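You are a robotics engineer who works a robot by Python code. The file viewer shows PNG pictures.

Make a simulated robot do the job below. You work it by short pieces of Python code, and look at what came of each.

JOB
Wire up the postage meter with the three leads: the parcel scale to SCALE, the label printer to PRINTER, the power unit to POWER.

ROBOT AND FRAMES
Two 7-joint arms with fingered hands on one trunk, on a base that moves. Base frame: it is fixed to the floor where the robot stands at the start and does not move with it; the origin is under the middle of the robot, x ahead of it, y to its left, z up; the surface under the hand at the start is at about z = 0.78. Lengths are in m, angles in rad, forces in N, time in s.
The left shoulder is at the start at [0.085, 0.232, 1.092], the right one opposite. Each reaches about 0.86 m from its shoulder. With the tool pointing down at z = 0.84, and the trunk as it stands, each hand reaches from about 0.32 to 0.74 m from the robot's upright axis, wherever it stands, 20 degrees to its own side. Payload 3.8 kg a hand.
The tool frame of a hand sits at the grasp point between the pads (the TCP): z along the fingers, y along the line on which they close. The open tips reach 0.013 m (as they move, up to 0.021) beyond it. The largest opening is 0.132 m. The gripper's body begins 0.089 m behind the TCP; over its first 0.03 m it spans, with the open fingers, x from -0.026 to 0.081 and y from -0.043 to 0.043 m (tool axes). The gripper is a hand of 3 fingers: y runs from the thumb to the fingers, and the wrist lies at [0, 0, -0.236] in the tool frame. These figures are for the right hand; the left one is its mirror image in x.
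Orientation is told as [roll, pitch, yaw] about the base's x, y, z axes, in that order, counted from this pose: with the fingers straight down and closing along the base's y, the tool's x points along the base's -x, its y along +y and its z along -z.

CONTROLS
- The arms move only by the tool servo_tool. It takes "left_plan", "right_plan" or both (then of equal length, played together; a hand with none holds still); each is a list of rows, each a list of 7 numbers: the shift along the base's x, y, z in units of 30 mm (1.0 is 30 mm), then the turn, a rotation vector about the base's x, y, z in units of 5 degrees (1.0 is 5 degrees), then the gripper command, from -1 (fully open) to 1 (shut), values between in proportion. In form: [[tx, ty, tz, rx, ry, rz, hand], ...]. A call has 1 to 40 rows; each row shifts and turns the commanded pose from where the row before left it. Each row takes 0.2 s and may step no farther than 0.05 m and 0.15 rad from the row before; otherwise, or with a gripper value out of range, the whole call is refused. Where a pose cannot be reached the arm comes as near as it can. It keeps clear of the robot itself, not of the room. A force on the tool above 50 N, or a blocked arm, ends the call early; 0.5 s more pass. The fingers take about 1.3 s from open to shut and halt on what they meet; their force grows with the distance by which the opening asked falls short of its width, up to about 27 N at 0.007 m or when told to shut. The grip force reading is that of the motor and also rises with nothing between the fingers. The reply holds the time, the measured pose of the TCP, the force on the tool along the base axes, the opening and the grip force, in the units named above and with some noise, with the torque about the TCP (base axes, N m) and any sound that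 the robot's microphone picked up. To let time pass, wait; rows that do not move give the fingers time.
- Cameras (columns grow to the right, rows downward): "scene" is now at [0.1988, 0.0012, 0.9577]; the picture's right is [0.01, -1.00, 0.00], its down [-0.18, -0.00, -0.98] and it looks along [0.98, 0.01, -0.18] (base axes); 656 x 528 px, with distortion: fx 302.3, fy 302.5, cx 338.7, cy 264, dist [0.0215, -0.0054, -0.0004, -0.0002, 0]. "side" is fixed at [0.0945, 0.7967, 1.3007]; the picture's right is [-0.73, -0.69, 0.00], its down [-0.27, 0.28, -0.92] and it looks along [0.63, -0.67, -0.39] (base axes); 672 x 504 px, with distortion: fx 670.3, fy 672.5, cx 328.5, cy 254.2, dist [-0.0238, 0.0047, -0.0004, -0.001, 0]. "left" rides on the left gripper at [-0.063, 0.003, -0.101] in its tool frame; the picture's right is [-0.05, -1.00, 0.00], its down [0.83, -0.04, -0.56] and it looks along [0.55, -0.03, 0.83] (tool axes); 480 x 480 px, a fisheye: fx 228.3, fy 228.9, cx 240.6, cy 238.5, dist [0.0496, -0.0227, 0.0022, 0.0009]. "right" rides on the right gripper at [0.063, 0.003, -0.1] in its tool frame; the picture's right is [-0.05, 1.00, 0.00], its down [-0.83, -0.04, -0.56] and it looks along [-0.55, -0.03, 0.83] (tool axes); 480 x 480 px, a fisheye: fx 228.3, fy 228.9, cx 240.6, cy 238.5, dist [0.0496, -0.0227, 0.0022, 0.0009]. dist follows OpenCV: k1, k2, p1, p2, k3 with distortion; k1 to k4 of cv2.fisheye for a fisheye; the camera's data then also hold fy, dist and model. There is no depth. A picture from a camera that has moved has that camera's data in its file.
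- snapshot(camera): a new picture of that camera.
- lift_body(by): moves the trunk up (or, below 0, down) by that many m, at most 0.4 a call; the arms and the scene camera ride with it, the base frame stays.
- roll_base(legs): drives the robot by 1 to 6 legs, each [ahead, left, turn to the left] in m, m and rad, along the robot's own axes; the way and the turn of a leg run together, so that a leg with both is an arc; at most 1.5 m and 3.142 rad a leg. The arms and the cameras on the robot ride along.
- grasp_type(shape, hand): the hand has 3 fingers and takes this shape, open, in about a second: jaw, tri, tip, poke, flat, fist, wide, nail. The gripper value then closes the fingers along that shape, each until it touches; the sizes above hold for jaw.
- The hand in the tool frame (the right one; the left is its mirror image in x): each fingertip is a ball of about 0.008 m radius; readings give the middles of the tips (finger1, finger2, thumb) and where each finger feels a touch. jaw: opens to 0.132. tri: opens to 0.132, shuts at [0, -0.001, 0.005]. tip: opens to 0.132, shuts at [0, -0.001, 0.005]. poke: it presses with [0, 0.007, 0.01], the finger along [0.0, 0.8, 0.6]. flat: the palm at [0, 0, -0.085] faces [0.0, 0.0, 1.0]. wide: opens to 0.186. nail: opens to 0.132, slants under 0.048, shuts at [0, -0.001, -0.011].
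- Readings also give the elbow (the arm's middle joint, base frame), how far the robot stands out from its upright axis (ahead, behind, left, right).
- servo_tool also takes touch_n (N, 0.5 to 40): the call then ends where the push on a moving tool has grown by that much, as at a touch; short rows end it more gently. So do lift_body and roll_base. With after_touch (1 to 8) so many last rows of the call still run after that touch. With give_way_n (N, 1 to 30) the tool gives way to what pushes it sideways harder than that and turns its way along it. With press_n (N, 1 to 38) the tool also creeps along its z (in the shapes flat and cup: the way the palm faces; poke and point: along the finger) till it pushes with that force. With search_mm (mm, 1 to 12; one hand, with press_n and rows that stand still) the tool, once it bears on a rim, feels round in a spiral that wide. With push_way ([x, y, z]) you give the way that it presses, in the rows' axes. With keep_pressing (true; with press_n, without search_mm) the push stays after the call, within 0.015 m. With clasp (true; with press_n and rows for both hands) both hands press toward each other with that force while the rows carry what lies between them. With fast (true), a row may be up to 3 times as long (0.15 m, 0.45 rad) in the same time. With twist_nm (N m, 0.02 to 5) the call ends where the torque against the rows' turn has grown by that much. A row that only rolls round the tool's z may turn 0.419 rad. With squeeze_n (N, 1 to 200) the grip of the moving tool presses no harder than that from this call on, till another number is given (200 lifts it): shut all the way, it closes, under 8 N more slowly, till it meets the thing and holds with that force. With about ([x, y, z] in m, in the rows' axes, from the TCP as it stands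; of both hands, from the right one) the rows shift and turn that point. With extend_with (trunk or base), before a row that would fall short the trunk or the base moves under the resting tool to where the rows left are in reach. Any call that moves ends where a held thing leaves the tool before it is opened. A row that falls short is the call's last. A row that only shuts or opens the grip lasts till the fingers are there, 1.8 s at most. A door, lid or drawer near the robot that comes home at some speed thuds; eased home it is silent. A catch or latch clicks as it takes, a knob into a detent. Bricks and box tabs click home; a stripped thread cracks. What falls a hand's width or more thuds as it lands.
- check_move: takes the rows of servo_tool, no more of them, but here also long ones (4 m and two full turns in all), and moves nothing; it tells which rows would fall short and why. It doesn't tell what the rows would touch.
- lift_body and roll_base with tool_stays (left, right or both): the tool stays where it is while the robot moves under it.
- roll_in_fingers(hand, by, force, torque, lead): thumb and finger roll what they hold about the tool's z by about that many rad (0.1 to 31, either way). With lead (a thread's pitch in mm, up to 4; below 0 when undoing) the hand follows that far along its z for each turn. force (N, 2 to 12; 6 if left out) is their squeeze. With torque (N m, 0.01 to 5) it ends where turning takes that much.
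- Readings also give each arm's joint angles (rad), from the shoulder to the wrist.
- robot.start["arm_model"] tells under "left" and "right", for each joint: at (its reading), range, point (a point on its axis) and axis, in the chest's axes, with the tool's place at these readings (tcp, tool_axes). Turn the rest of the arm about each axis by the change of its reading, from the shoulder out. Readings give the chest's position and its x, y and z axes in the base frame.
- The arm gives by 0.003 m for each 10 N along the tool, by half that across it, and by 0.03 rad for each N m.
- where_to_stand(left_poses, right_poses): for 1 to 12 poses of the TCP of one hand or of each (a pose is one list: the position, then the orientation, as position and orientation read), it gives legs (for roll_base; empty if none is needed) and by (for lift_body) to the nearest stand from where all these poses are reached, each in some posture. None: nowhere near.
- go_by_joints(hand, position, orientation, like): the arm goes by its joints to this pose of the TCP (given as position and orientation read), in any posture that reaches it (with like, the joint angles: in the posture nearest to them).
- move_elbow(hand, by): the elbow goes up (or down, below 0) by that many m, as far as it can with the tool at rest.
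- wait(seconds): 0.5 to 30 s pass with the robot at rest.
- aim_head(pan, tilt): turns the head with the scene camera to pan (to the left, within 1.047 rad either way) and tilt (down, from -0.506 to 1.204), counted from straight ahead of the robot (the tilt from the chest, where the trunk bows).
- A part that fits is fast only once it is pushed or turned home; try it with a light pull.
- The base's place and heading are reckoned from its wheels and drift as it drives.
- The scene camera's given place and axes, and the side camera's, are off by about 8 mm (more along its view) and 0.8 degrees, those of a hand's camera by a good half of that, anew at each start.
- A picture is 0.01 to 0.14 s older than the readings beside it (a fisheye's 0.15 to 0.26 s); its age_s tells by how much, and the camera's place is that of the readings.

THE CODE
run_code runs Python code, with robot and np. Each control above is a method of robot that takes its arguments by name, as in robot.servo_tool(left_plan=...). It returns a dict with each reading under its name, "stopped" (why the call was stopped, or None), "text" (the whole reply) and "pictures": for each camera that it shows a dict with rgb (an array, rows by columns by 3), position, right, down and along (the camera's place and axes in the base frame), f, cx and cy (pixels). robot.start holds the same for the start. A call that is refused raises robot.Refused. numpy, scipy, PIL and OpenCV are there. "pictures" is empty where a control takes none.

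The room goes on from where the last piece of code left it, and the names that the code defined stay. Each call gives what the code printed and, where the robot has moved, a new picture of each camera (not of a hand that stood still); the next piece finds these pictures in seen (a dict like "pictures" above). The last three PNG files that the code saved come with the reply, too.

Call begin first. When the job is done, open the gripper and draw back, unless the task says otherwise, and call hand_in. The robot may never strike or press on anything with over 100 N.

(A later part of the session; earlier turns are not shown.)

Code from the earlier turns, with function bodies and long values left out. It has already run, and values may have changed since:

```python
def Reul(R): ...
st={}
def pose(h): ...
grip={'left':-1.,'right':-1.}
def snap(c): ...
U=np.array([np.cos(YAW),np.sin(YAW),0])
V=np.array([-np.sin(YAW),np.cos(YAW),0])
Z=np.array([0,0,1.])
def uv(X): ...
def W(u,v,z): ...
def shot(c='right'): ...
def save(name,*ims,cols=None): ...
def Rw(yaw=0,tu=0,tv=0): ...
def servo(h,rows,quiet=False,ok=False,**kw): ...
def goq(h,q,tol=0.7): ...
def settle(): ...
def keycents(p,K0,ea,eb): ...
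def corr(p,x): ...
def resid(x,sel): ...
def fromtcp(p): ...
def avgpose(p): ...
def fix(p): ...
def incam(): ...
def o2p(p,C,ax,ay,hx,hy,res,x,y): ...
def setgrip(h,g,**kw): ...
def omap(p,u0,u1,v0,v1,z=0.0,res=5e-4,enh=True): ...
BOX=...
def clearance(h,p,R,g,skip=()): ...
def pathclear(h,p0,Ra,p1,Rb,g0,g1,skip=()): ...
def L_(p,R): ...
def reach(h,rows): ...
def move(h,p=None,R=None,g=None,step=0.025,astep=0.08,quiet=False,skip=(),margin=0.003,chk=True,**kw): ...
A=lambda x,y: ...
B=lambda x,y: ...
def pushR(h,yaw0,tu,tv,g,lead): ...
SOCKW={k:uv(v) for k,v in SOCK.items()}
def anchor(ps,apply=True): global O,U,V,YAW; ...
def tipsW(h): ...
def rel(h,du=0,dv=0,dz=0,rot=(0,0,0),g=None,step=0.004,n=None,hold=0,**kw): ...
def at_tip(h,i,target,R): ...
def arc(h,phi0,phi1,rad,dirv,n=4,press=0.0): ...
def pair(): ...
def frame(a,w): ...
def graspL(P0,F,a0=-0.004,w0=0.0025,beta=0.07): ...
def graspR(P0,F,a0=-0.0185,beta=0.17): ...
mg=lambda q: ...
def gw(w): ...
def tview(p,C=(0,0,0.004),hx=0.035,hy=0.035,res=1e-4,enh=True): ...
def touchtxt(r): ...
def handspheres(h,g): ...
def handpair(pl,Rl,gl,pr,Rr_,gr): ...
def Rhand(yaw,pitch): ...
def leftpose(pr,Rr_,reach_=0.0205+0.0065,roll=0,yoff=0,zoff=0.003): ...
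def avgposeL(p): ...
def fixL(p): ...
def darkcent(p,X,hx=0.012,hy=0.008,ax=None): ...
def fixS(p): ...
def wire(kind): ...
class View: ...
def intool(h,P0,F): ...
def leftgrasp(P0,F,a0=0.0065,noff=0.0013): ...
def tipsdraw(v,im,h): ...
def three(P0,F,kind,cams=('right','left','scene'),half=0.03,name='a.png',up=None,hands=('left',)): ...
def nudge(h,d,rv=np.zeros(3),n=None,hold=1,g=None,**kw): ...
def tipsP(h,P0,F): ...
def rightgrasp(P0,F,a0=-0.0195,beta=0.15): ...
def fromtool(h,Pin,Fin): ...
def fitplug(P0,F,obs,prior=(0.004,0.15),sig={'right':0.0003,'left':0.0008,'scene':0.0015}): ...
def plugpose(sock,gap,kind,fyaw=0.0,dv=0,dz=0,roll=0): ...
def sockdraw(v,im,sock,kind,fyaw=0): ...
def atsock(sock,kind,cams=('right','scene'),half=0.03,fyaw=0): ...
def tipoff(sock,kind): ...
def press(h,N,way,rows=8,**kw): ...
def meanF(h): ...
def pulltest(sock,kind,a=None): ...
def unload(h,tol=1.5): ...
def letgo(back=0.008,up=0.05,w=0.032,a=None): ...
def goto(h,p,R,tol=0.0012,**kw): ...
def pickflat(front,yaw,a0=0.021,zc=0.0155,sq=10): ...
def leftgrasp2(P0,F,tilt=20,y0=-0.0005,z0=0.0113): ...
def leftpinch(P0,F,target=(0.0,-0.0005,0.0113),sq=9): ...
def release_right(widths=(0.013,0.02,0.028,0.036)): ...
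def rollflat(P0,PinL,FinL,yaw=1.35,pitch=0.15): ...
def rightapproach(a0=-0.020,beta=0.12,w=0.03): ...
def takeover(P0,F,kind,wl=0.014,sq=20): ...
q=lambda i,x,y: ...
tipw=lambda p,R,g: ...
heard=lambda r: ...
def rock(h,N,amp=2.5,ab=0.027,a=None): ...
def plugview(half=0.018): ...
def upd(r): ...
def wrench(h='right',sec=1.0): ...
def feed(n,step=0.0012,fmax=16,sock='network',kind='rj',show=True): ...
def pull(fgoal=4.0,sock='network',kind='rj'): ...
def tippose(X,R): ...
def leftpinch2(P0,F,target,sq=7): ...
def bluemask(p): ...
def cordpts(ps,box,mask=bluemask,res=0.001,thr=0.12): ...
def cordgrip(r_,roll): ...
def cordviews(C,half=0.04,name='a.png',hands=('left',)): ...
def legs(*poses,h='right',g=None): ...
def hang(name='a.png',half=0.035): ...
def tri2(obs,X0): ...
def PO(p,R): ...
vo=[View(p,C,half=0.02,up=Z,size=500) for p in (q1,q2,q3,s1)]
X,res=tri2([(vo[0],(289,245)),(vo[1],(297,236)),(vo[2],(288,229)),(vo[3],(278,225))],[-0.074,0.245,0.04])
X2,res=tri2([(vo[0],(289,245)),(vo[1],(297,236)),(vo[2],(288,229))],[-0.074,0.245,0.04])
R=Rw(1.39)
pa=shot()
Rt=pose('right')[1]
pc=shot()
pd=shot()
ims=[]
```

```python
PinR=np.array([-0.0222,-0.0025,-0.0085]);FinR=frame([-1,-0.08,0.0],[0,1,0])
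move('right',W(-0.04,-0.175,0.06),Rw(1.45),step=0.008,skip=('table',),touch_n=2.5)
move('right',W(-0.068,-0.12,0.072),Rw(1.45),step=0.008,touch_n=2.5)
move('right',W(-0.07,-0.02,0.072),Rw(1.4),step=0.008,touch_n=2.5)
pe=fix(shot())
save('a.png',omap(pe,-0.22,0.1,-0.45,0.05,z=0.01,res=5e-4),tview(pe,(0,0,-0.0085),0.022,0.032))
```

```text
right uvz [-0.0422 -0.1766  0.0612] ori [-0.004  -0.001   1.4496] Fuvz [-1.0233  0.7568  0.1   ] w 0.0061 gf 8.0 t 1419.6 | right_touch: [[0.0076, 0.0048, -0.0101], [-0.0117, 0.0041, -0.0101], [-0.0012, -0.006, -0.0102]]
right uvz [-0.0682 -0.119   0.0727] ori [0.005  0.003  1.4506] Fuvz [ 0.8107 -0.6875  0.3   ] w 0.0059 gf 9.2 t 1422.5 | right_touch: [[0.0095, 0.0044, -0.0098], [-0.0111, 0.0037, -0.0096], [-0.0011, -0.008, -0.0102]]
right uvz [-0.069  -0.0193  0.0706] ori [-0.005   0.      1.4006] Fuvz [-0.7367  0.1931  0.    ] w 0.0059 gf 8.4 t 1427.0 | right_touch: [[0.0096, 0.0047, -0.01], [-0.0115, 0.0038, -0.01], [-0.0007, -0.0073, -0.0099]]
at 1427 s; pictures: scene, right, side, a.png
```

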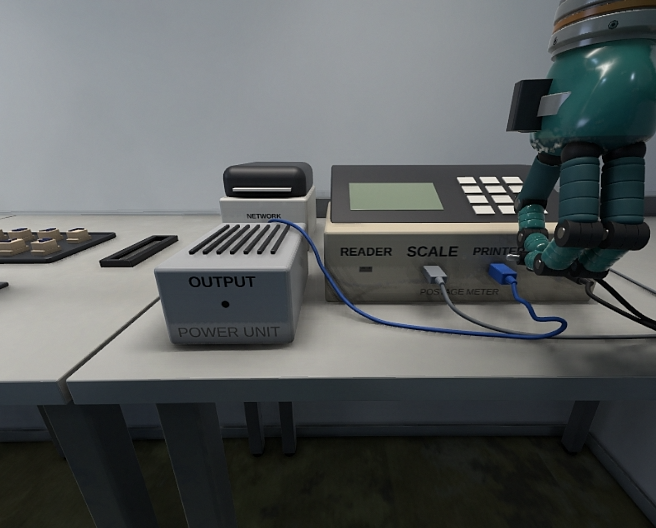

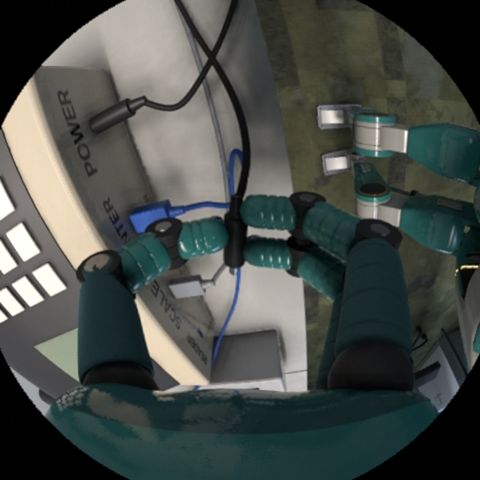

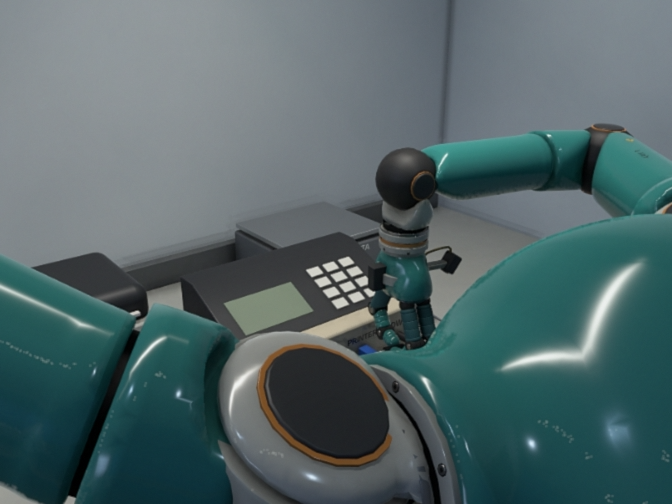

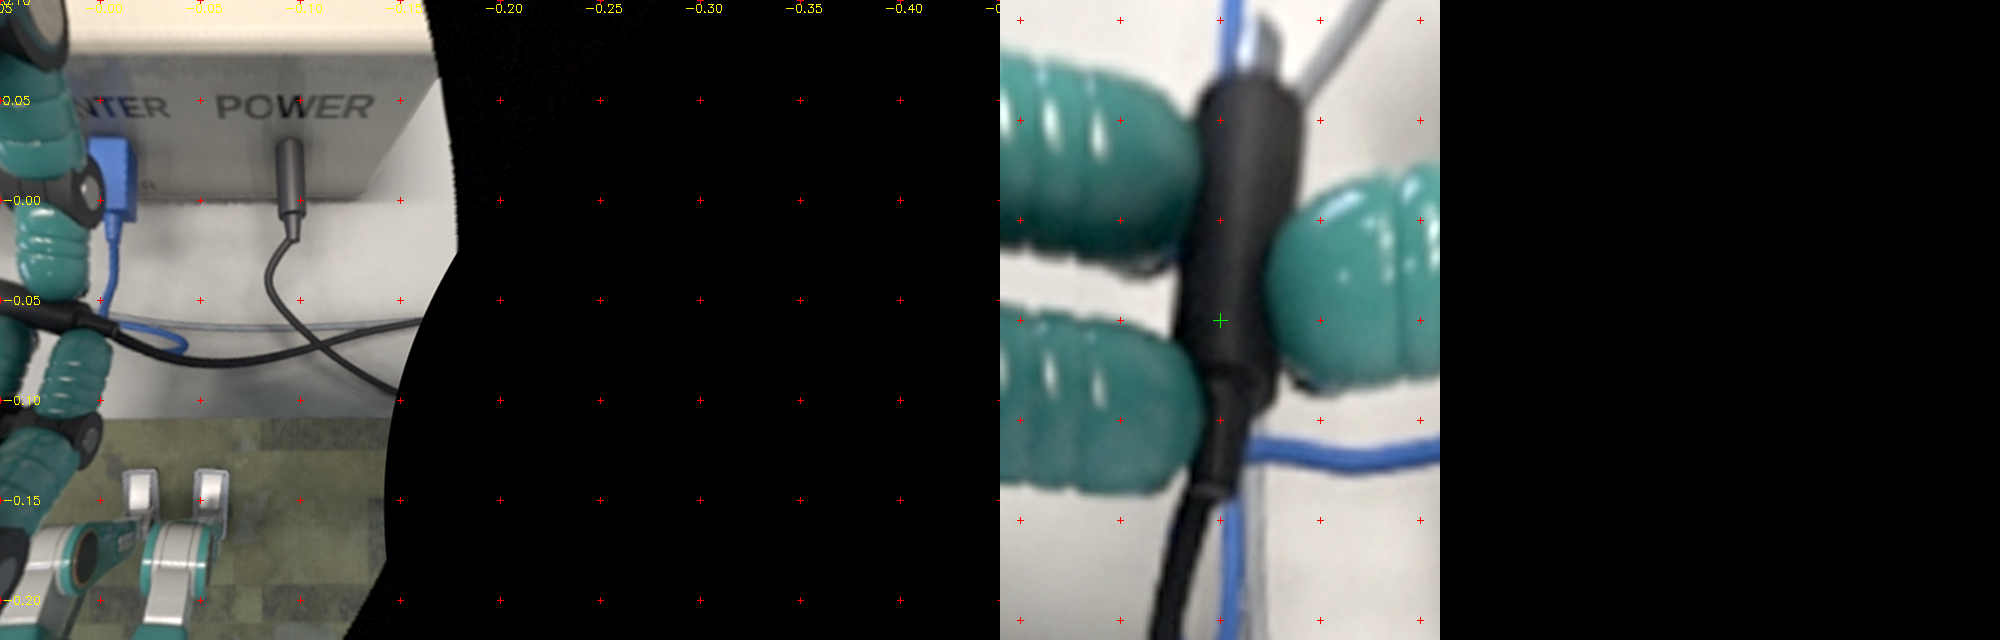

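```python
move('right',W(-0.078,0.09,0.072),Rw(1.2),step=0.008,touch_n=2.5)
r=upd(robot.aim_head(pan=-0.45,tilt=0.5))
ps=snap('scene')
save('a.png',View(ps,W(-0.08,-0.18,0.0),half=0.16,size=800).im)
```

```text
right uvz [-0.0783  0.0906  0.0724] ori [ 0.006  -0.002   1.2006] Fuvz [ 0.6277 -0.8161 -0.5   ] w 0.0059 gf 8.3 t 1431.8 | right_touch: [[0.0091, 0.0048, -0.0094], [-0.011, 0.0043, -0.0095], [-0.0008, -0.0071, -0.0101]]
at 1433 s; pictures: scene, right, side, a.png
```

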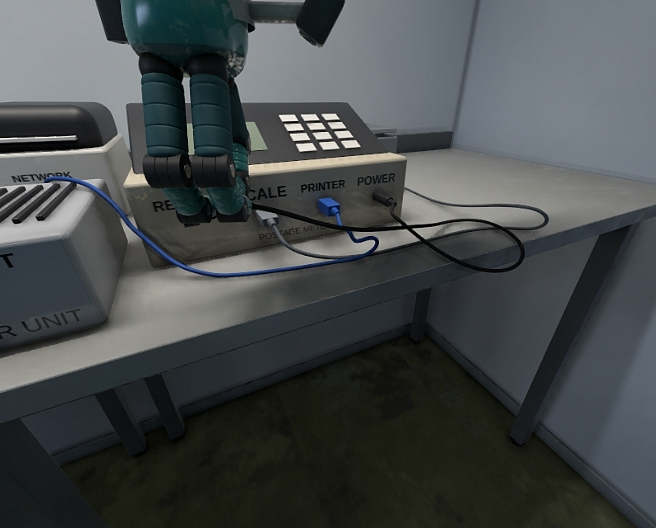

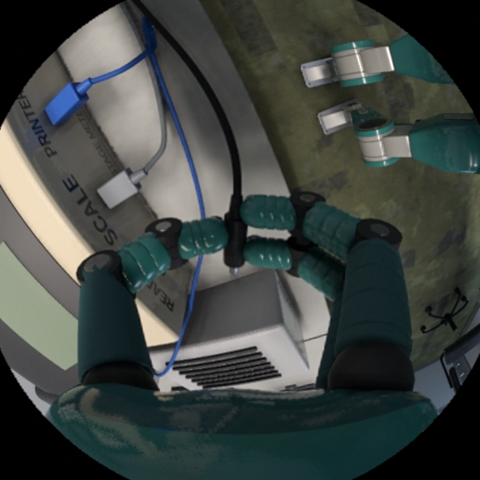

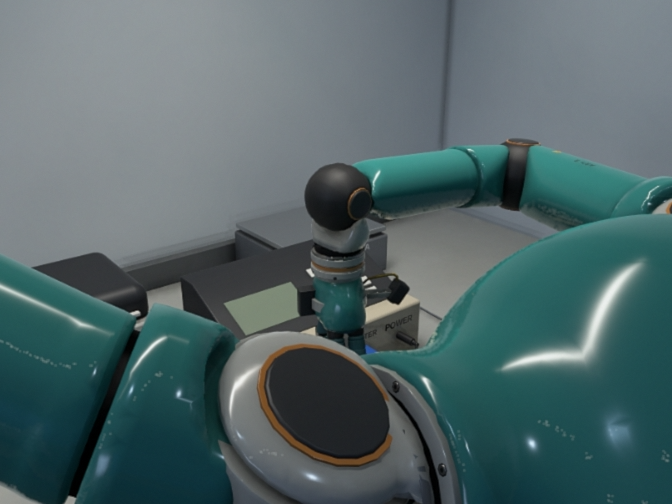

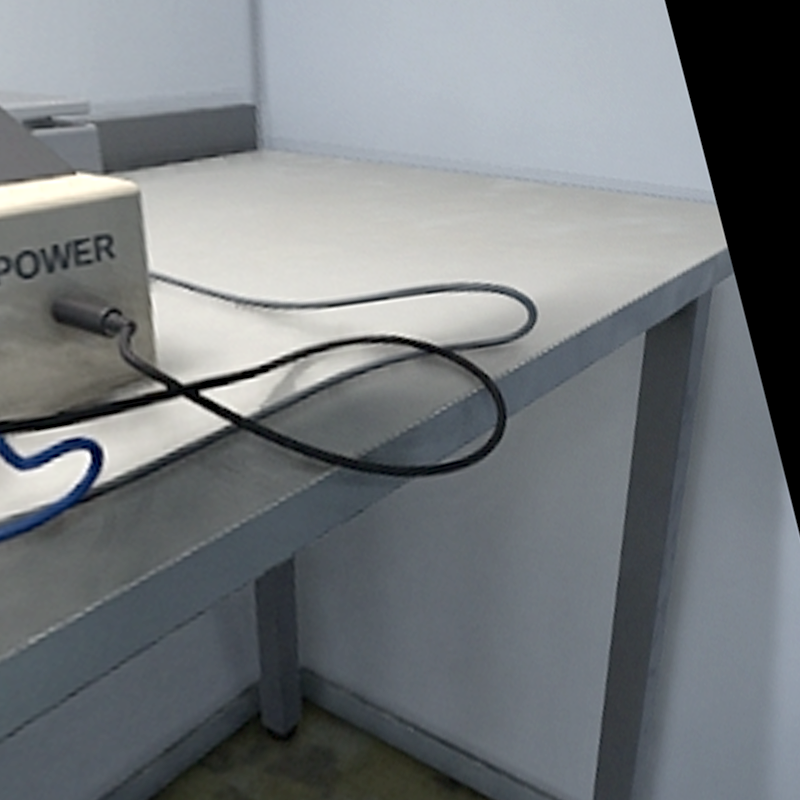

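```python
move('right',W(-0.125,0.16,0.06),Rw(0.7),step=0.008,astep=0.06,touch_n=2.5,skip=('table',))
p,Rt=plugpose(SOCKW['output'],0.018,'dc')
move('right',p,Rt,step=0.008,astep=0.06,touch_n=2.5,skip=('table',))
ps=snap('scene')
r=upd(robot.aim_head(pan=0.0,tilt=0.353))
goto('right',p,Rt,skip=('table',))
vs=atsock(SOCKW['output'],'dc')
save('b.png',ps['rgb'],tview(shot(),(0,0,-0.0085),0.022,0.035))
```

```text
right uvz [-0.1259  0.1594  0.0604] ori [-0.002   0.      0.6986] Fuvz [ 0.7811 -0.4898 -0.1   ] w 0.0056 gf 8.3 t 1436.9 | right_touch: [[0.0095, 0.0045, -0.0083], [-0.0113, 0.0041, -0.0102], [-0.0007, -0.0067, -0.0094]]
right uvz [-0.1236  0.2427  0.035 ] ori [0.001  0.001  0.0816] Fuvz [ 0.6378 -0.2079 -0.4   ] w 0.0056 gf 8.8 t 1441.0 | right_touch: [[0.0087, 0.0056, -0.0098], [-0.0111, 0.0045, -0.0094], [-0.0011, -0.0065, -0.0095]]
right uvz [-0.1234  0.2425  0.0353] ori [0.003  0.001  0.0816] Fuvz [0.0693 0.2126 0.3   ] w 0.0056 gf 8.4 t 1443.1 | right_touch: [[0.0095, 0.0052, -0.0088], [-0.0114, 0.0044, -0.0095], [-0.0004, -0.0073, -0.0103]]
tip - socket (u,v,z) mm [-17.    0.1   0. ]
at 1443 s; pictures: scene, right, side, a.png, b.png
```

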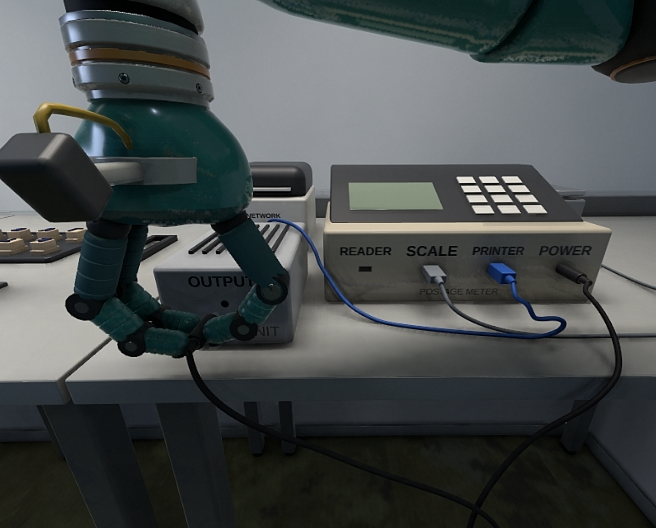

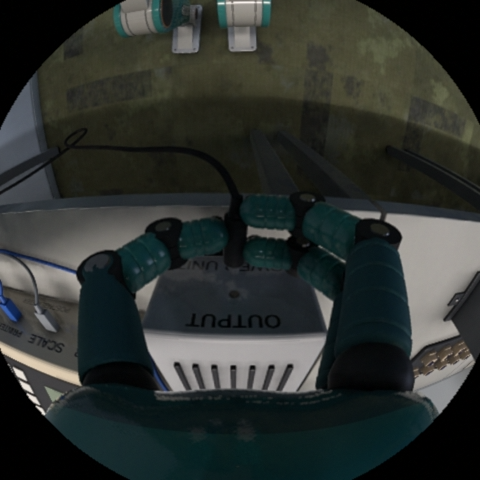

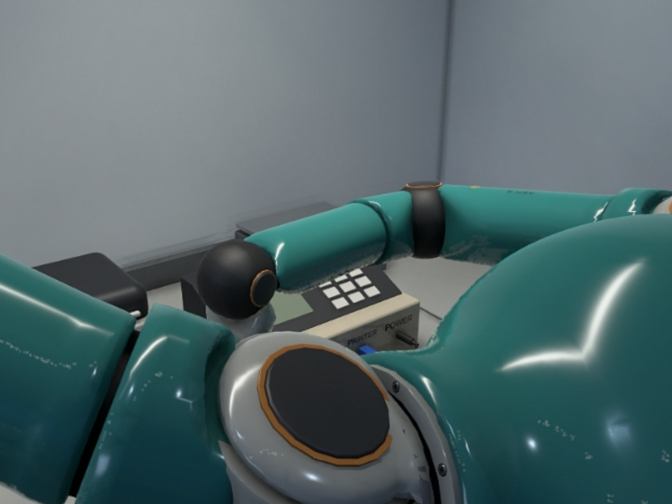

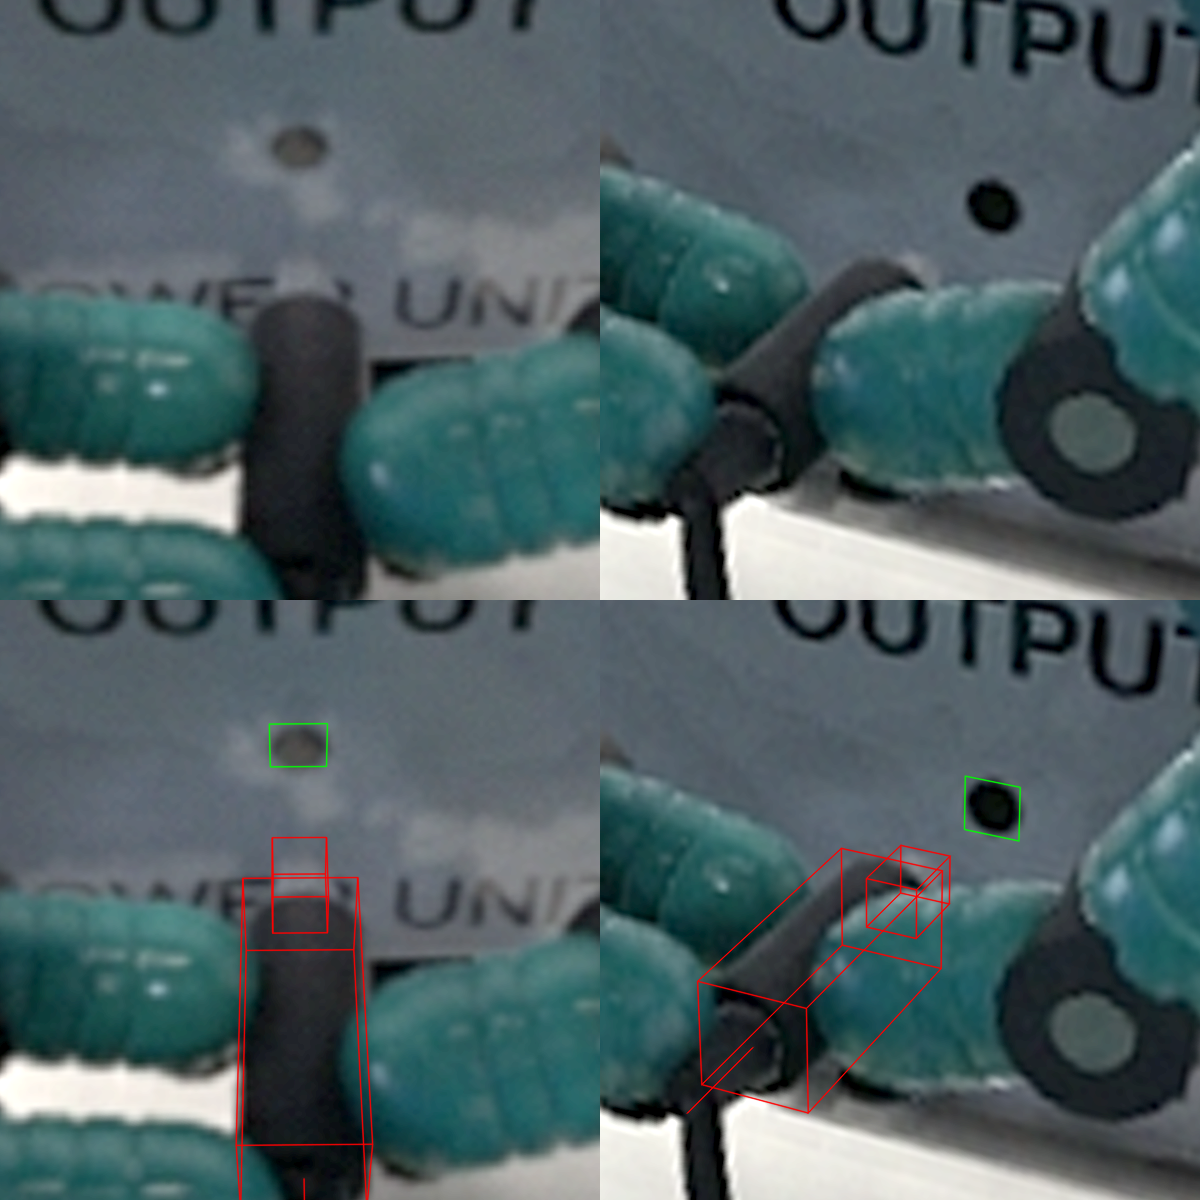

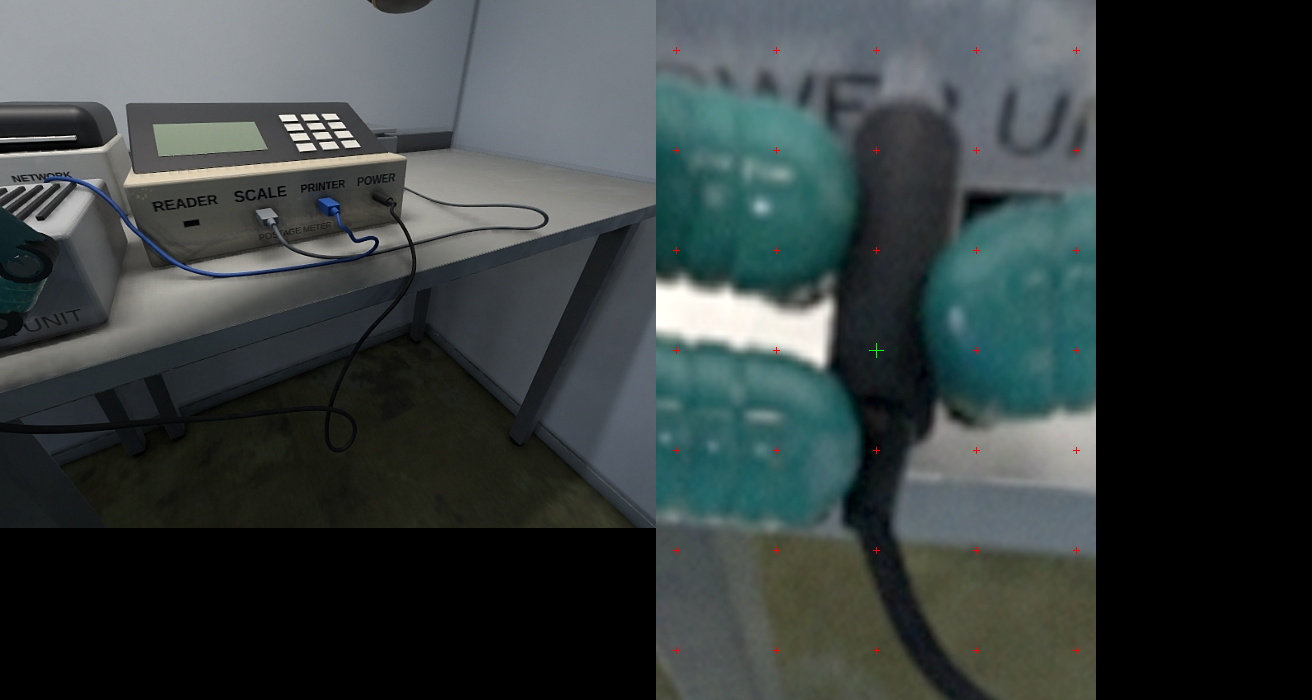

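```python
PinR=np.array([-0.0217,-0.0029,-0.0083]);FinR=frame([-1,-0.092,0.0],[0,1,0])
p,Rt=plugpose(SOCKW['output'],0.003,'dc')
goto('right',p,Rt,step=0.004,skip=('table','pu'),touch_n=2.5,ok=True,tol=0.0005)
vs=atsock(SOCKW['output'],'dc',half=0.02)
```

```text
right uvz [-0.1091  0.2438  0.0345] ori [-0.007   0.001   0.0906] Fuvz [ 0.4945  0.074  -0.5   ] w 0.0056 gf 8.6 t 1445.5 | left_mean force: [-0.18, 0.45, 0.24] | right_mean force: [0.17, -0.52, 0.18] | right_touch: [[0.0093, 0.0049, -0.0097], [-0.0109, 0.0039, -0.0105], [-0.0012, -0.0075, -0.0104]]
tip - socket (u,v,z) mm [-3.1  1.1 -0.9]
at 1446 s; pictures: scene, right, side, a.png
```

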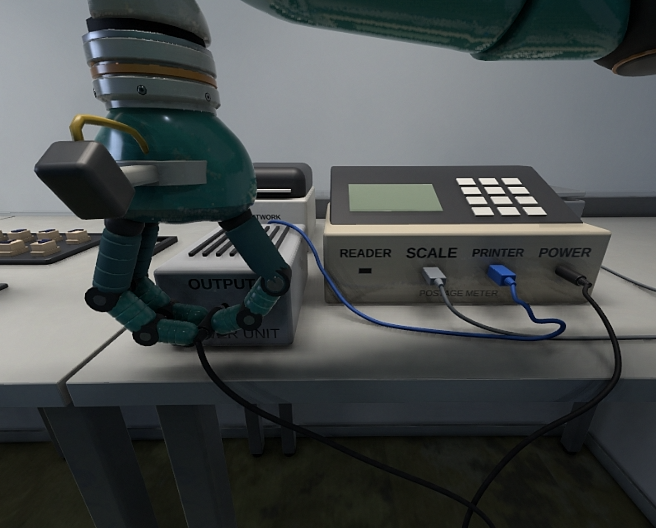

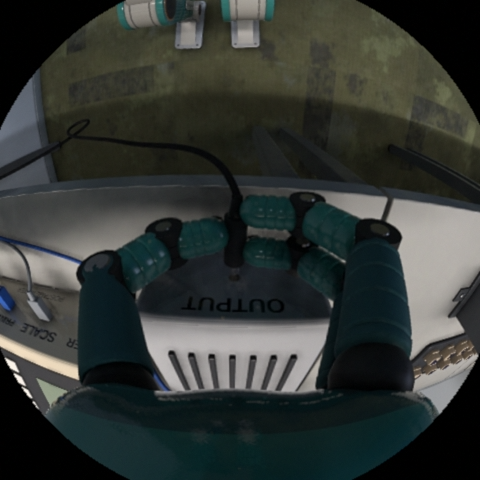

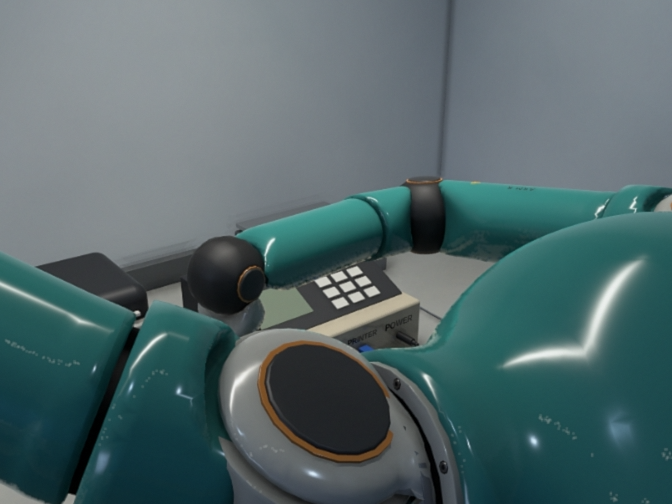

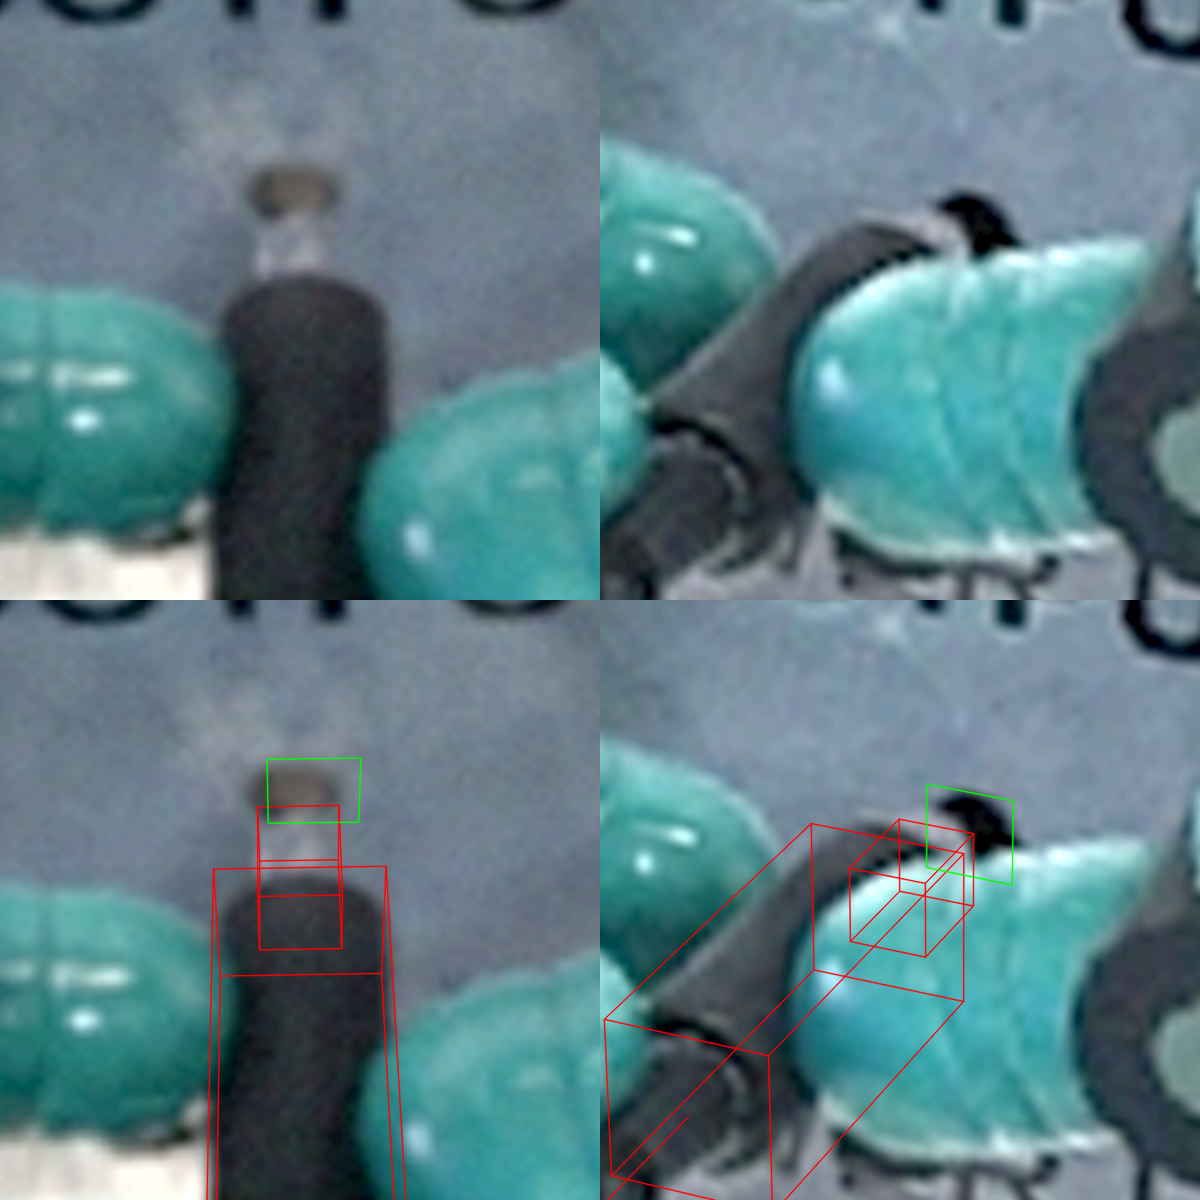

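```python
nudge('right',U*0.002-Z*0.0009,n=2,hold=2,ok=True)
vs=atsock(SOCKW['output'],'dc',half=0.014)
```

```text
right uvz [-0.1075  0.2424  0.034 ] ori [-0.007   0.001   0.0906] Fuvz [-0.6526  0.3068  0.3   ] w 0.0056 gf 9.0 t 1446.4 | left_mean force: [-0.11, -0.02, 0.41] | right_mean force: [0.44, -0.61, -0.11] | right_touch: [[0.0097, 0.0045, -0.0087], [-0.0111, 0.0041, -0.0104], [-0.0014, -0.0065, -0.0096]]
tip - socket (u,v,z) mm [-1.5 -0.3 -1.4]
at 1446 s; pictures: scene, side, a.png
```

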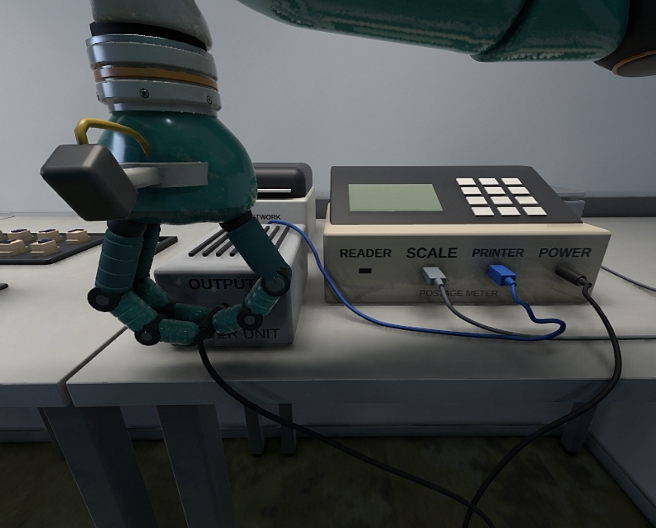

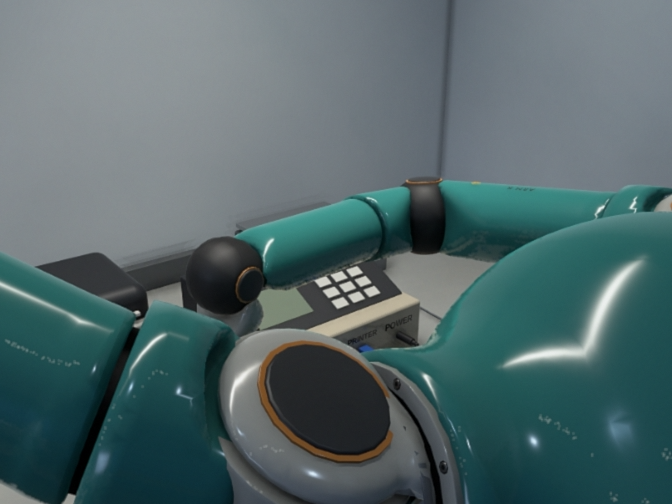

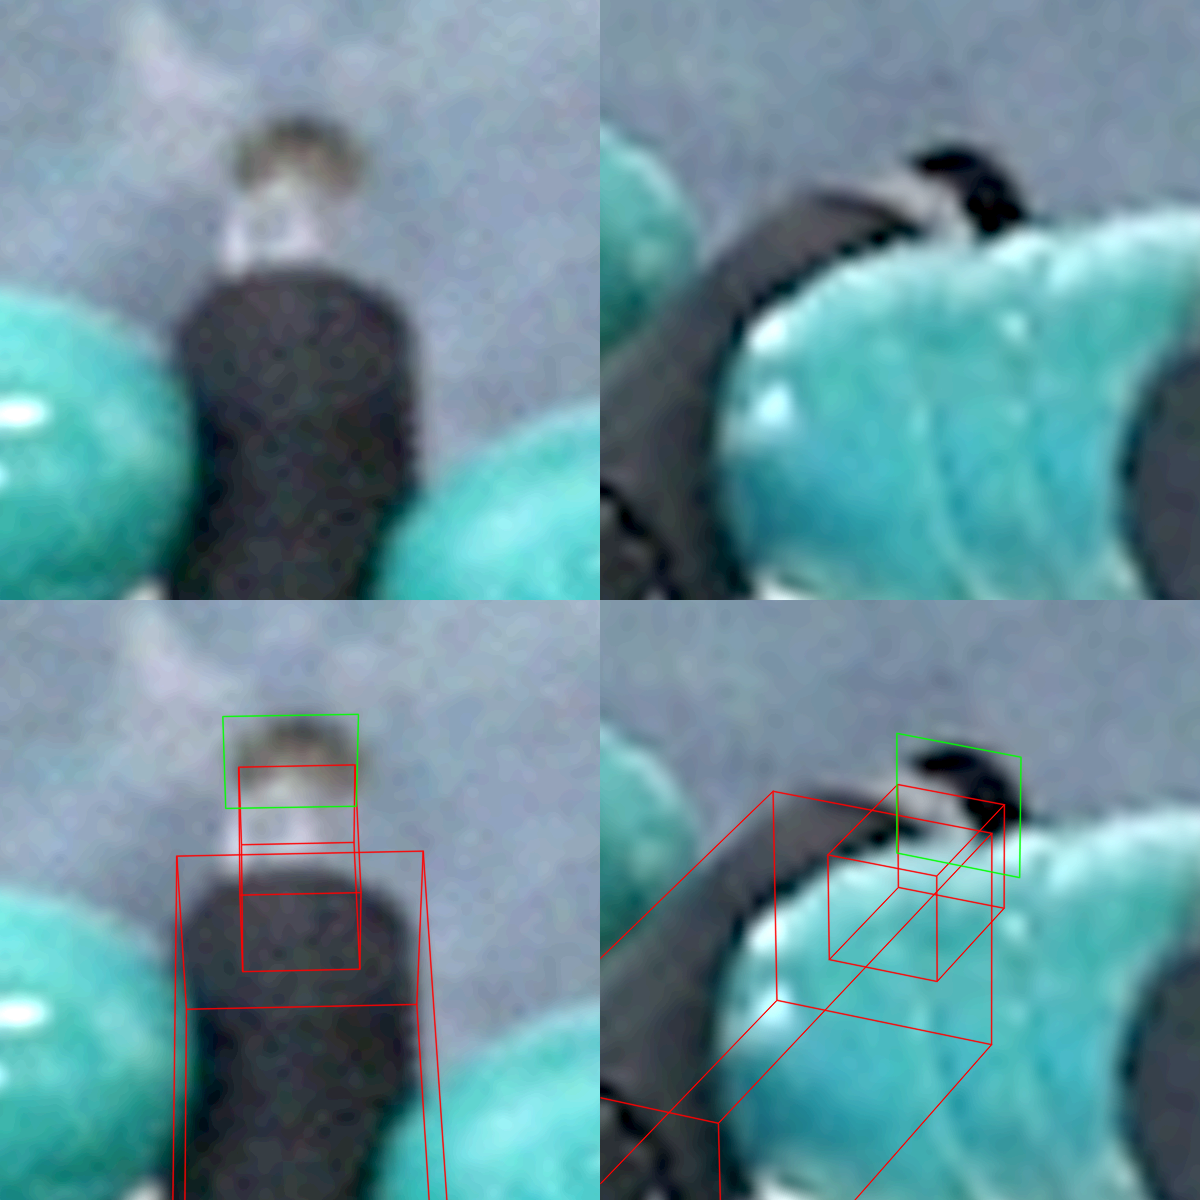

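```python
nudge('right',-V*0.0005-Z*0.0003,ok=True,quiet=True)
servo('right',[[0,0,0,0,0,0,1.0]]*4,squeeze_n=15,ok=True)
feed(7,step=0.0013,fmax=4.5,sock='output',kind='dc')
nudge('right',[0,0,0],hold=1,ok=True)
```

```text
right uvz [-0.1069  0.242   0.0351] ori [-0.008   0.002   0.0916] Fuvz [ 0.1682  0.2274 -0.4   ] w 0.0055 gf 10.4 t 1447.8 | left_mean force: [0.12, 0.05, 0.12] | right_mean force: [-0.13, -0.11, -0.24] | right_touch: [[0.009, 0.0051, -0.0095], [-0.012, 0.0044, -0.009], [-0.0012, -0.0071, -0.01]]
0 step [ 1.3 -0.3  0. ] F [ 0.1  0.1 -0. ] M [-0.007  0.001  0.005] [ 0.4  0.6 -1.8]
1 step [1.3 0.  0. ] F [-0.4  0.4  0. ] M [ 0.015 -0.005  0.012] [ 2.  -0.1 -0.2]
2 step [1.3 0.  0. ] F [-1.9  0.8 -0.6] M [ 0.003 -0.01  -0.014] [ 2.5 -0.4 -1. ]
3 step [1.3 0.  0. ] F [-2.2  0.5  0.5] M [ 0.007 -0.002  0.011] [ 4.1  0.4 -1.7]
4 step [1.3 0.  0. ] F [-4.6  0.4 -0.2] M [-0.021 -0.012 -0.003] [ 3.8  0.8 -1.4]
5 step [0. 0. 0.] F [-4.4  0.  -0.2] M [-0.01  -0.012  0.029] [ 3.8  0.8 -1.4]
6 step [ 1.3 -0.3  0. ] F [-4.7  1.3 -0.6] M [ 0.006 -0.043  0.019] [ 5.3 -0.9 -0.4]
right uvz [-0.1006  0.2417  0.035 ] ori [-0.006  -0.001   0.0916] Fuvz [-3.738   0.6538 -0.3   ] w 0.0045 gf 15.0 t 1464.8 | left_mean force: [-0.03, -0.44, -0.2] | right_mean force: [-3.66, 1.55, 0.33] | right_touch: [[0.0087, 0.0047, -0.0076], [-0.0103, 0.0037, -0.0101], [-0.0008, -0.0053, -0.0101]]
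at 1465 s; pictures: scene, right, side, a.png
```

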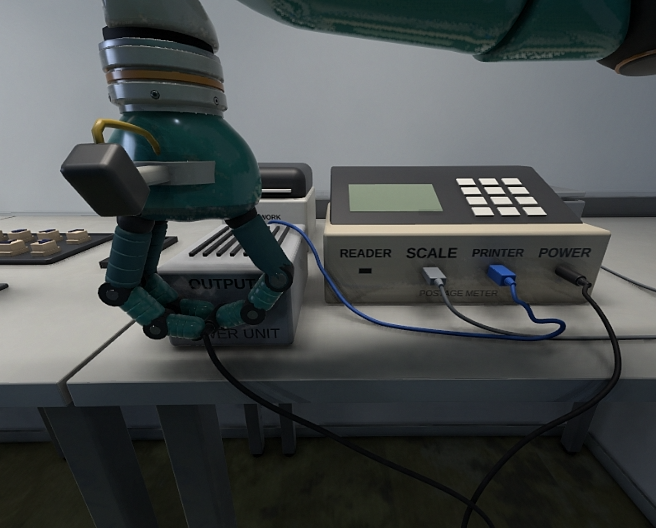

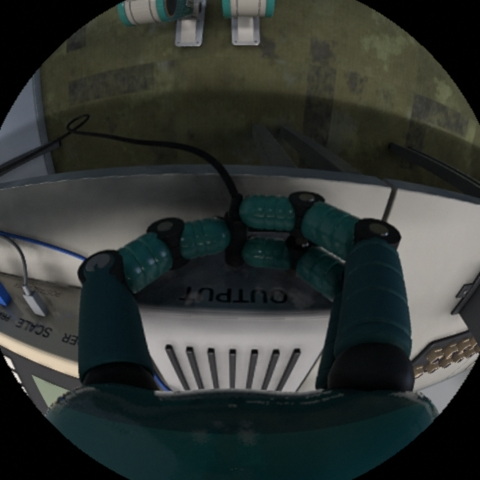

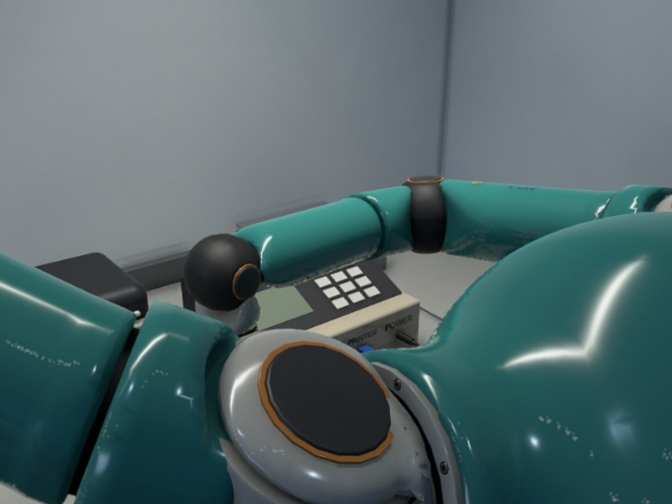

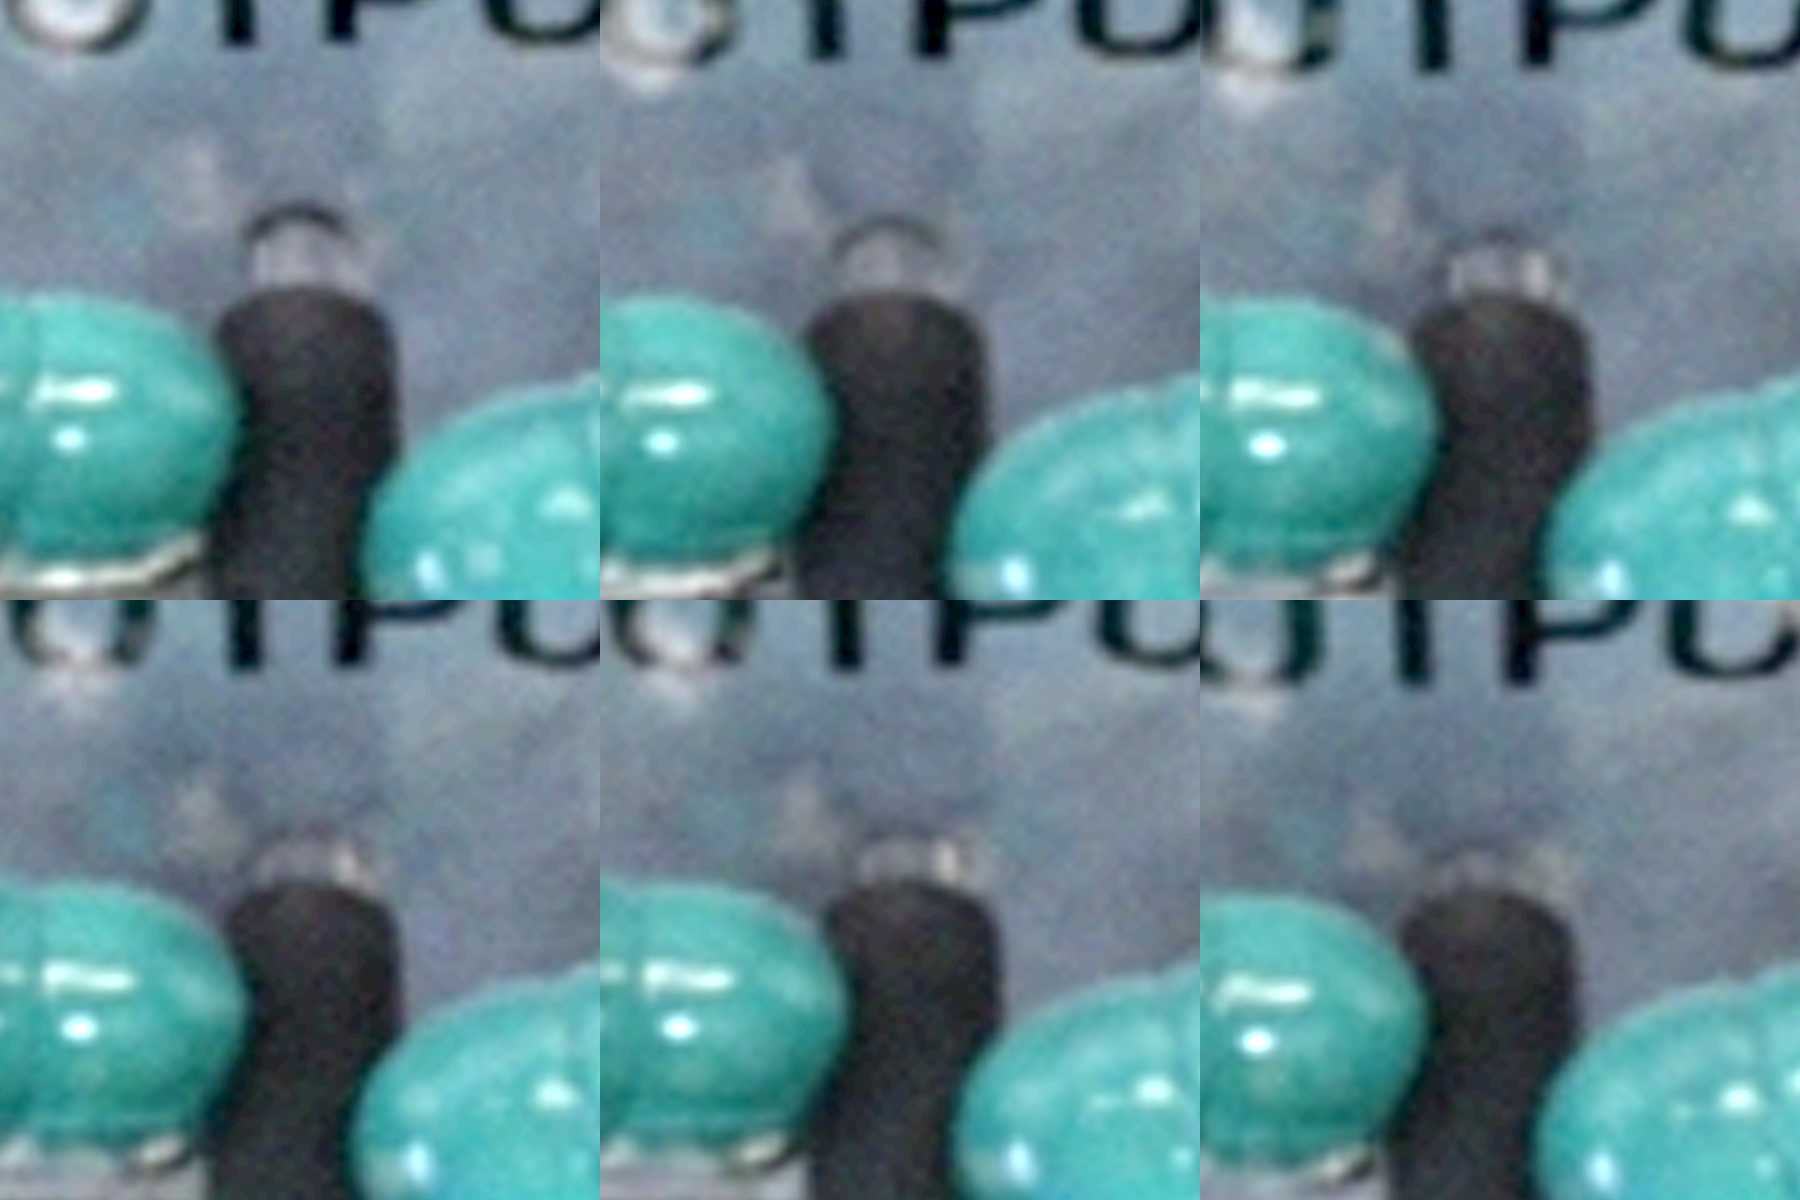

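```python
nudge('right',-Z*0.0006,ok=True,quiet=True)
ims=[]
for i in range(3):
    feed(1,step=0.0015,fmax=7.5,sock='output',kind='dc',show=False);print(st['right_gripper_width'],st['right_touch']);ims.append(plugview())
    if st['right_gripper_width']<0.0036:break
save('a.png',*ims)
```

```text
0 step [ 1.5 -0.3  0. ] F [-6.9  1.3  1.4] M [0.018 0.012 0.011] [ 6.3  0.5 -1.1]
0.0048 [[0.0082, 0.005, -0.0068], [-0.011, 0.0044, -0.0095], [0.0003, -0.0054, -0.0097]]
0 step [1.5 0.  0.3] F [-8.3  0.4  1.3] M [-0.019  0.017  0.002] [ 6.9 -0.2 -0.6]
0.0048 [[0.0079, 0.0048, -0.0082], [-0.011, 0.0041, -0.0093], [0.0, -0.0061, -0.0089]]
0 step [0. 0. 0.] F [-7.3  0.5  0.7] M [ 0.002 -0.014 -0.004] [ 7.  -0.2 -0.6]
0.0049 [[0.0073, 0.0049, -0.0067], [-0.0116, 0.0035, -0.0092], [0.0, -0.0059, -0.0104]]
at 1476 s; pictures: scene, side, a.png
```

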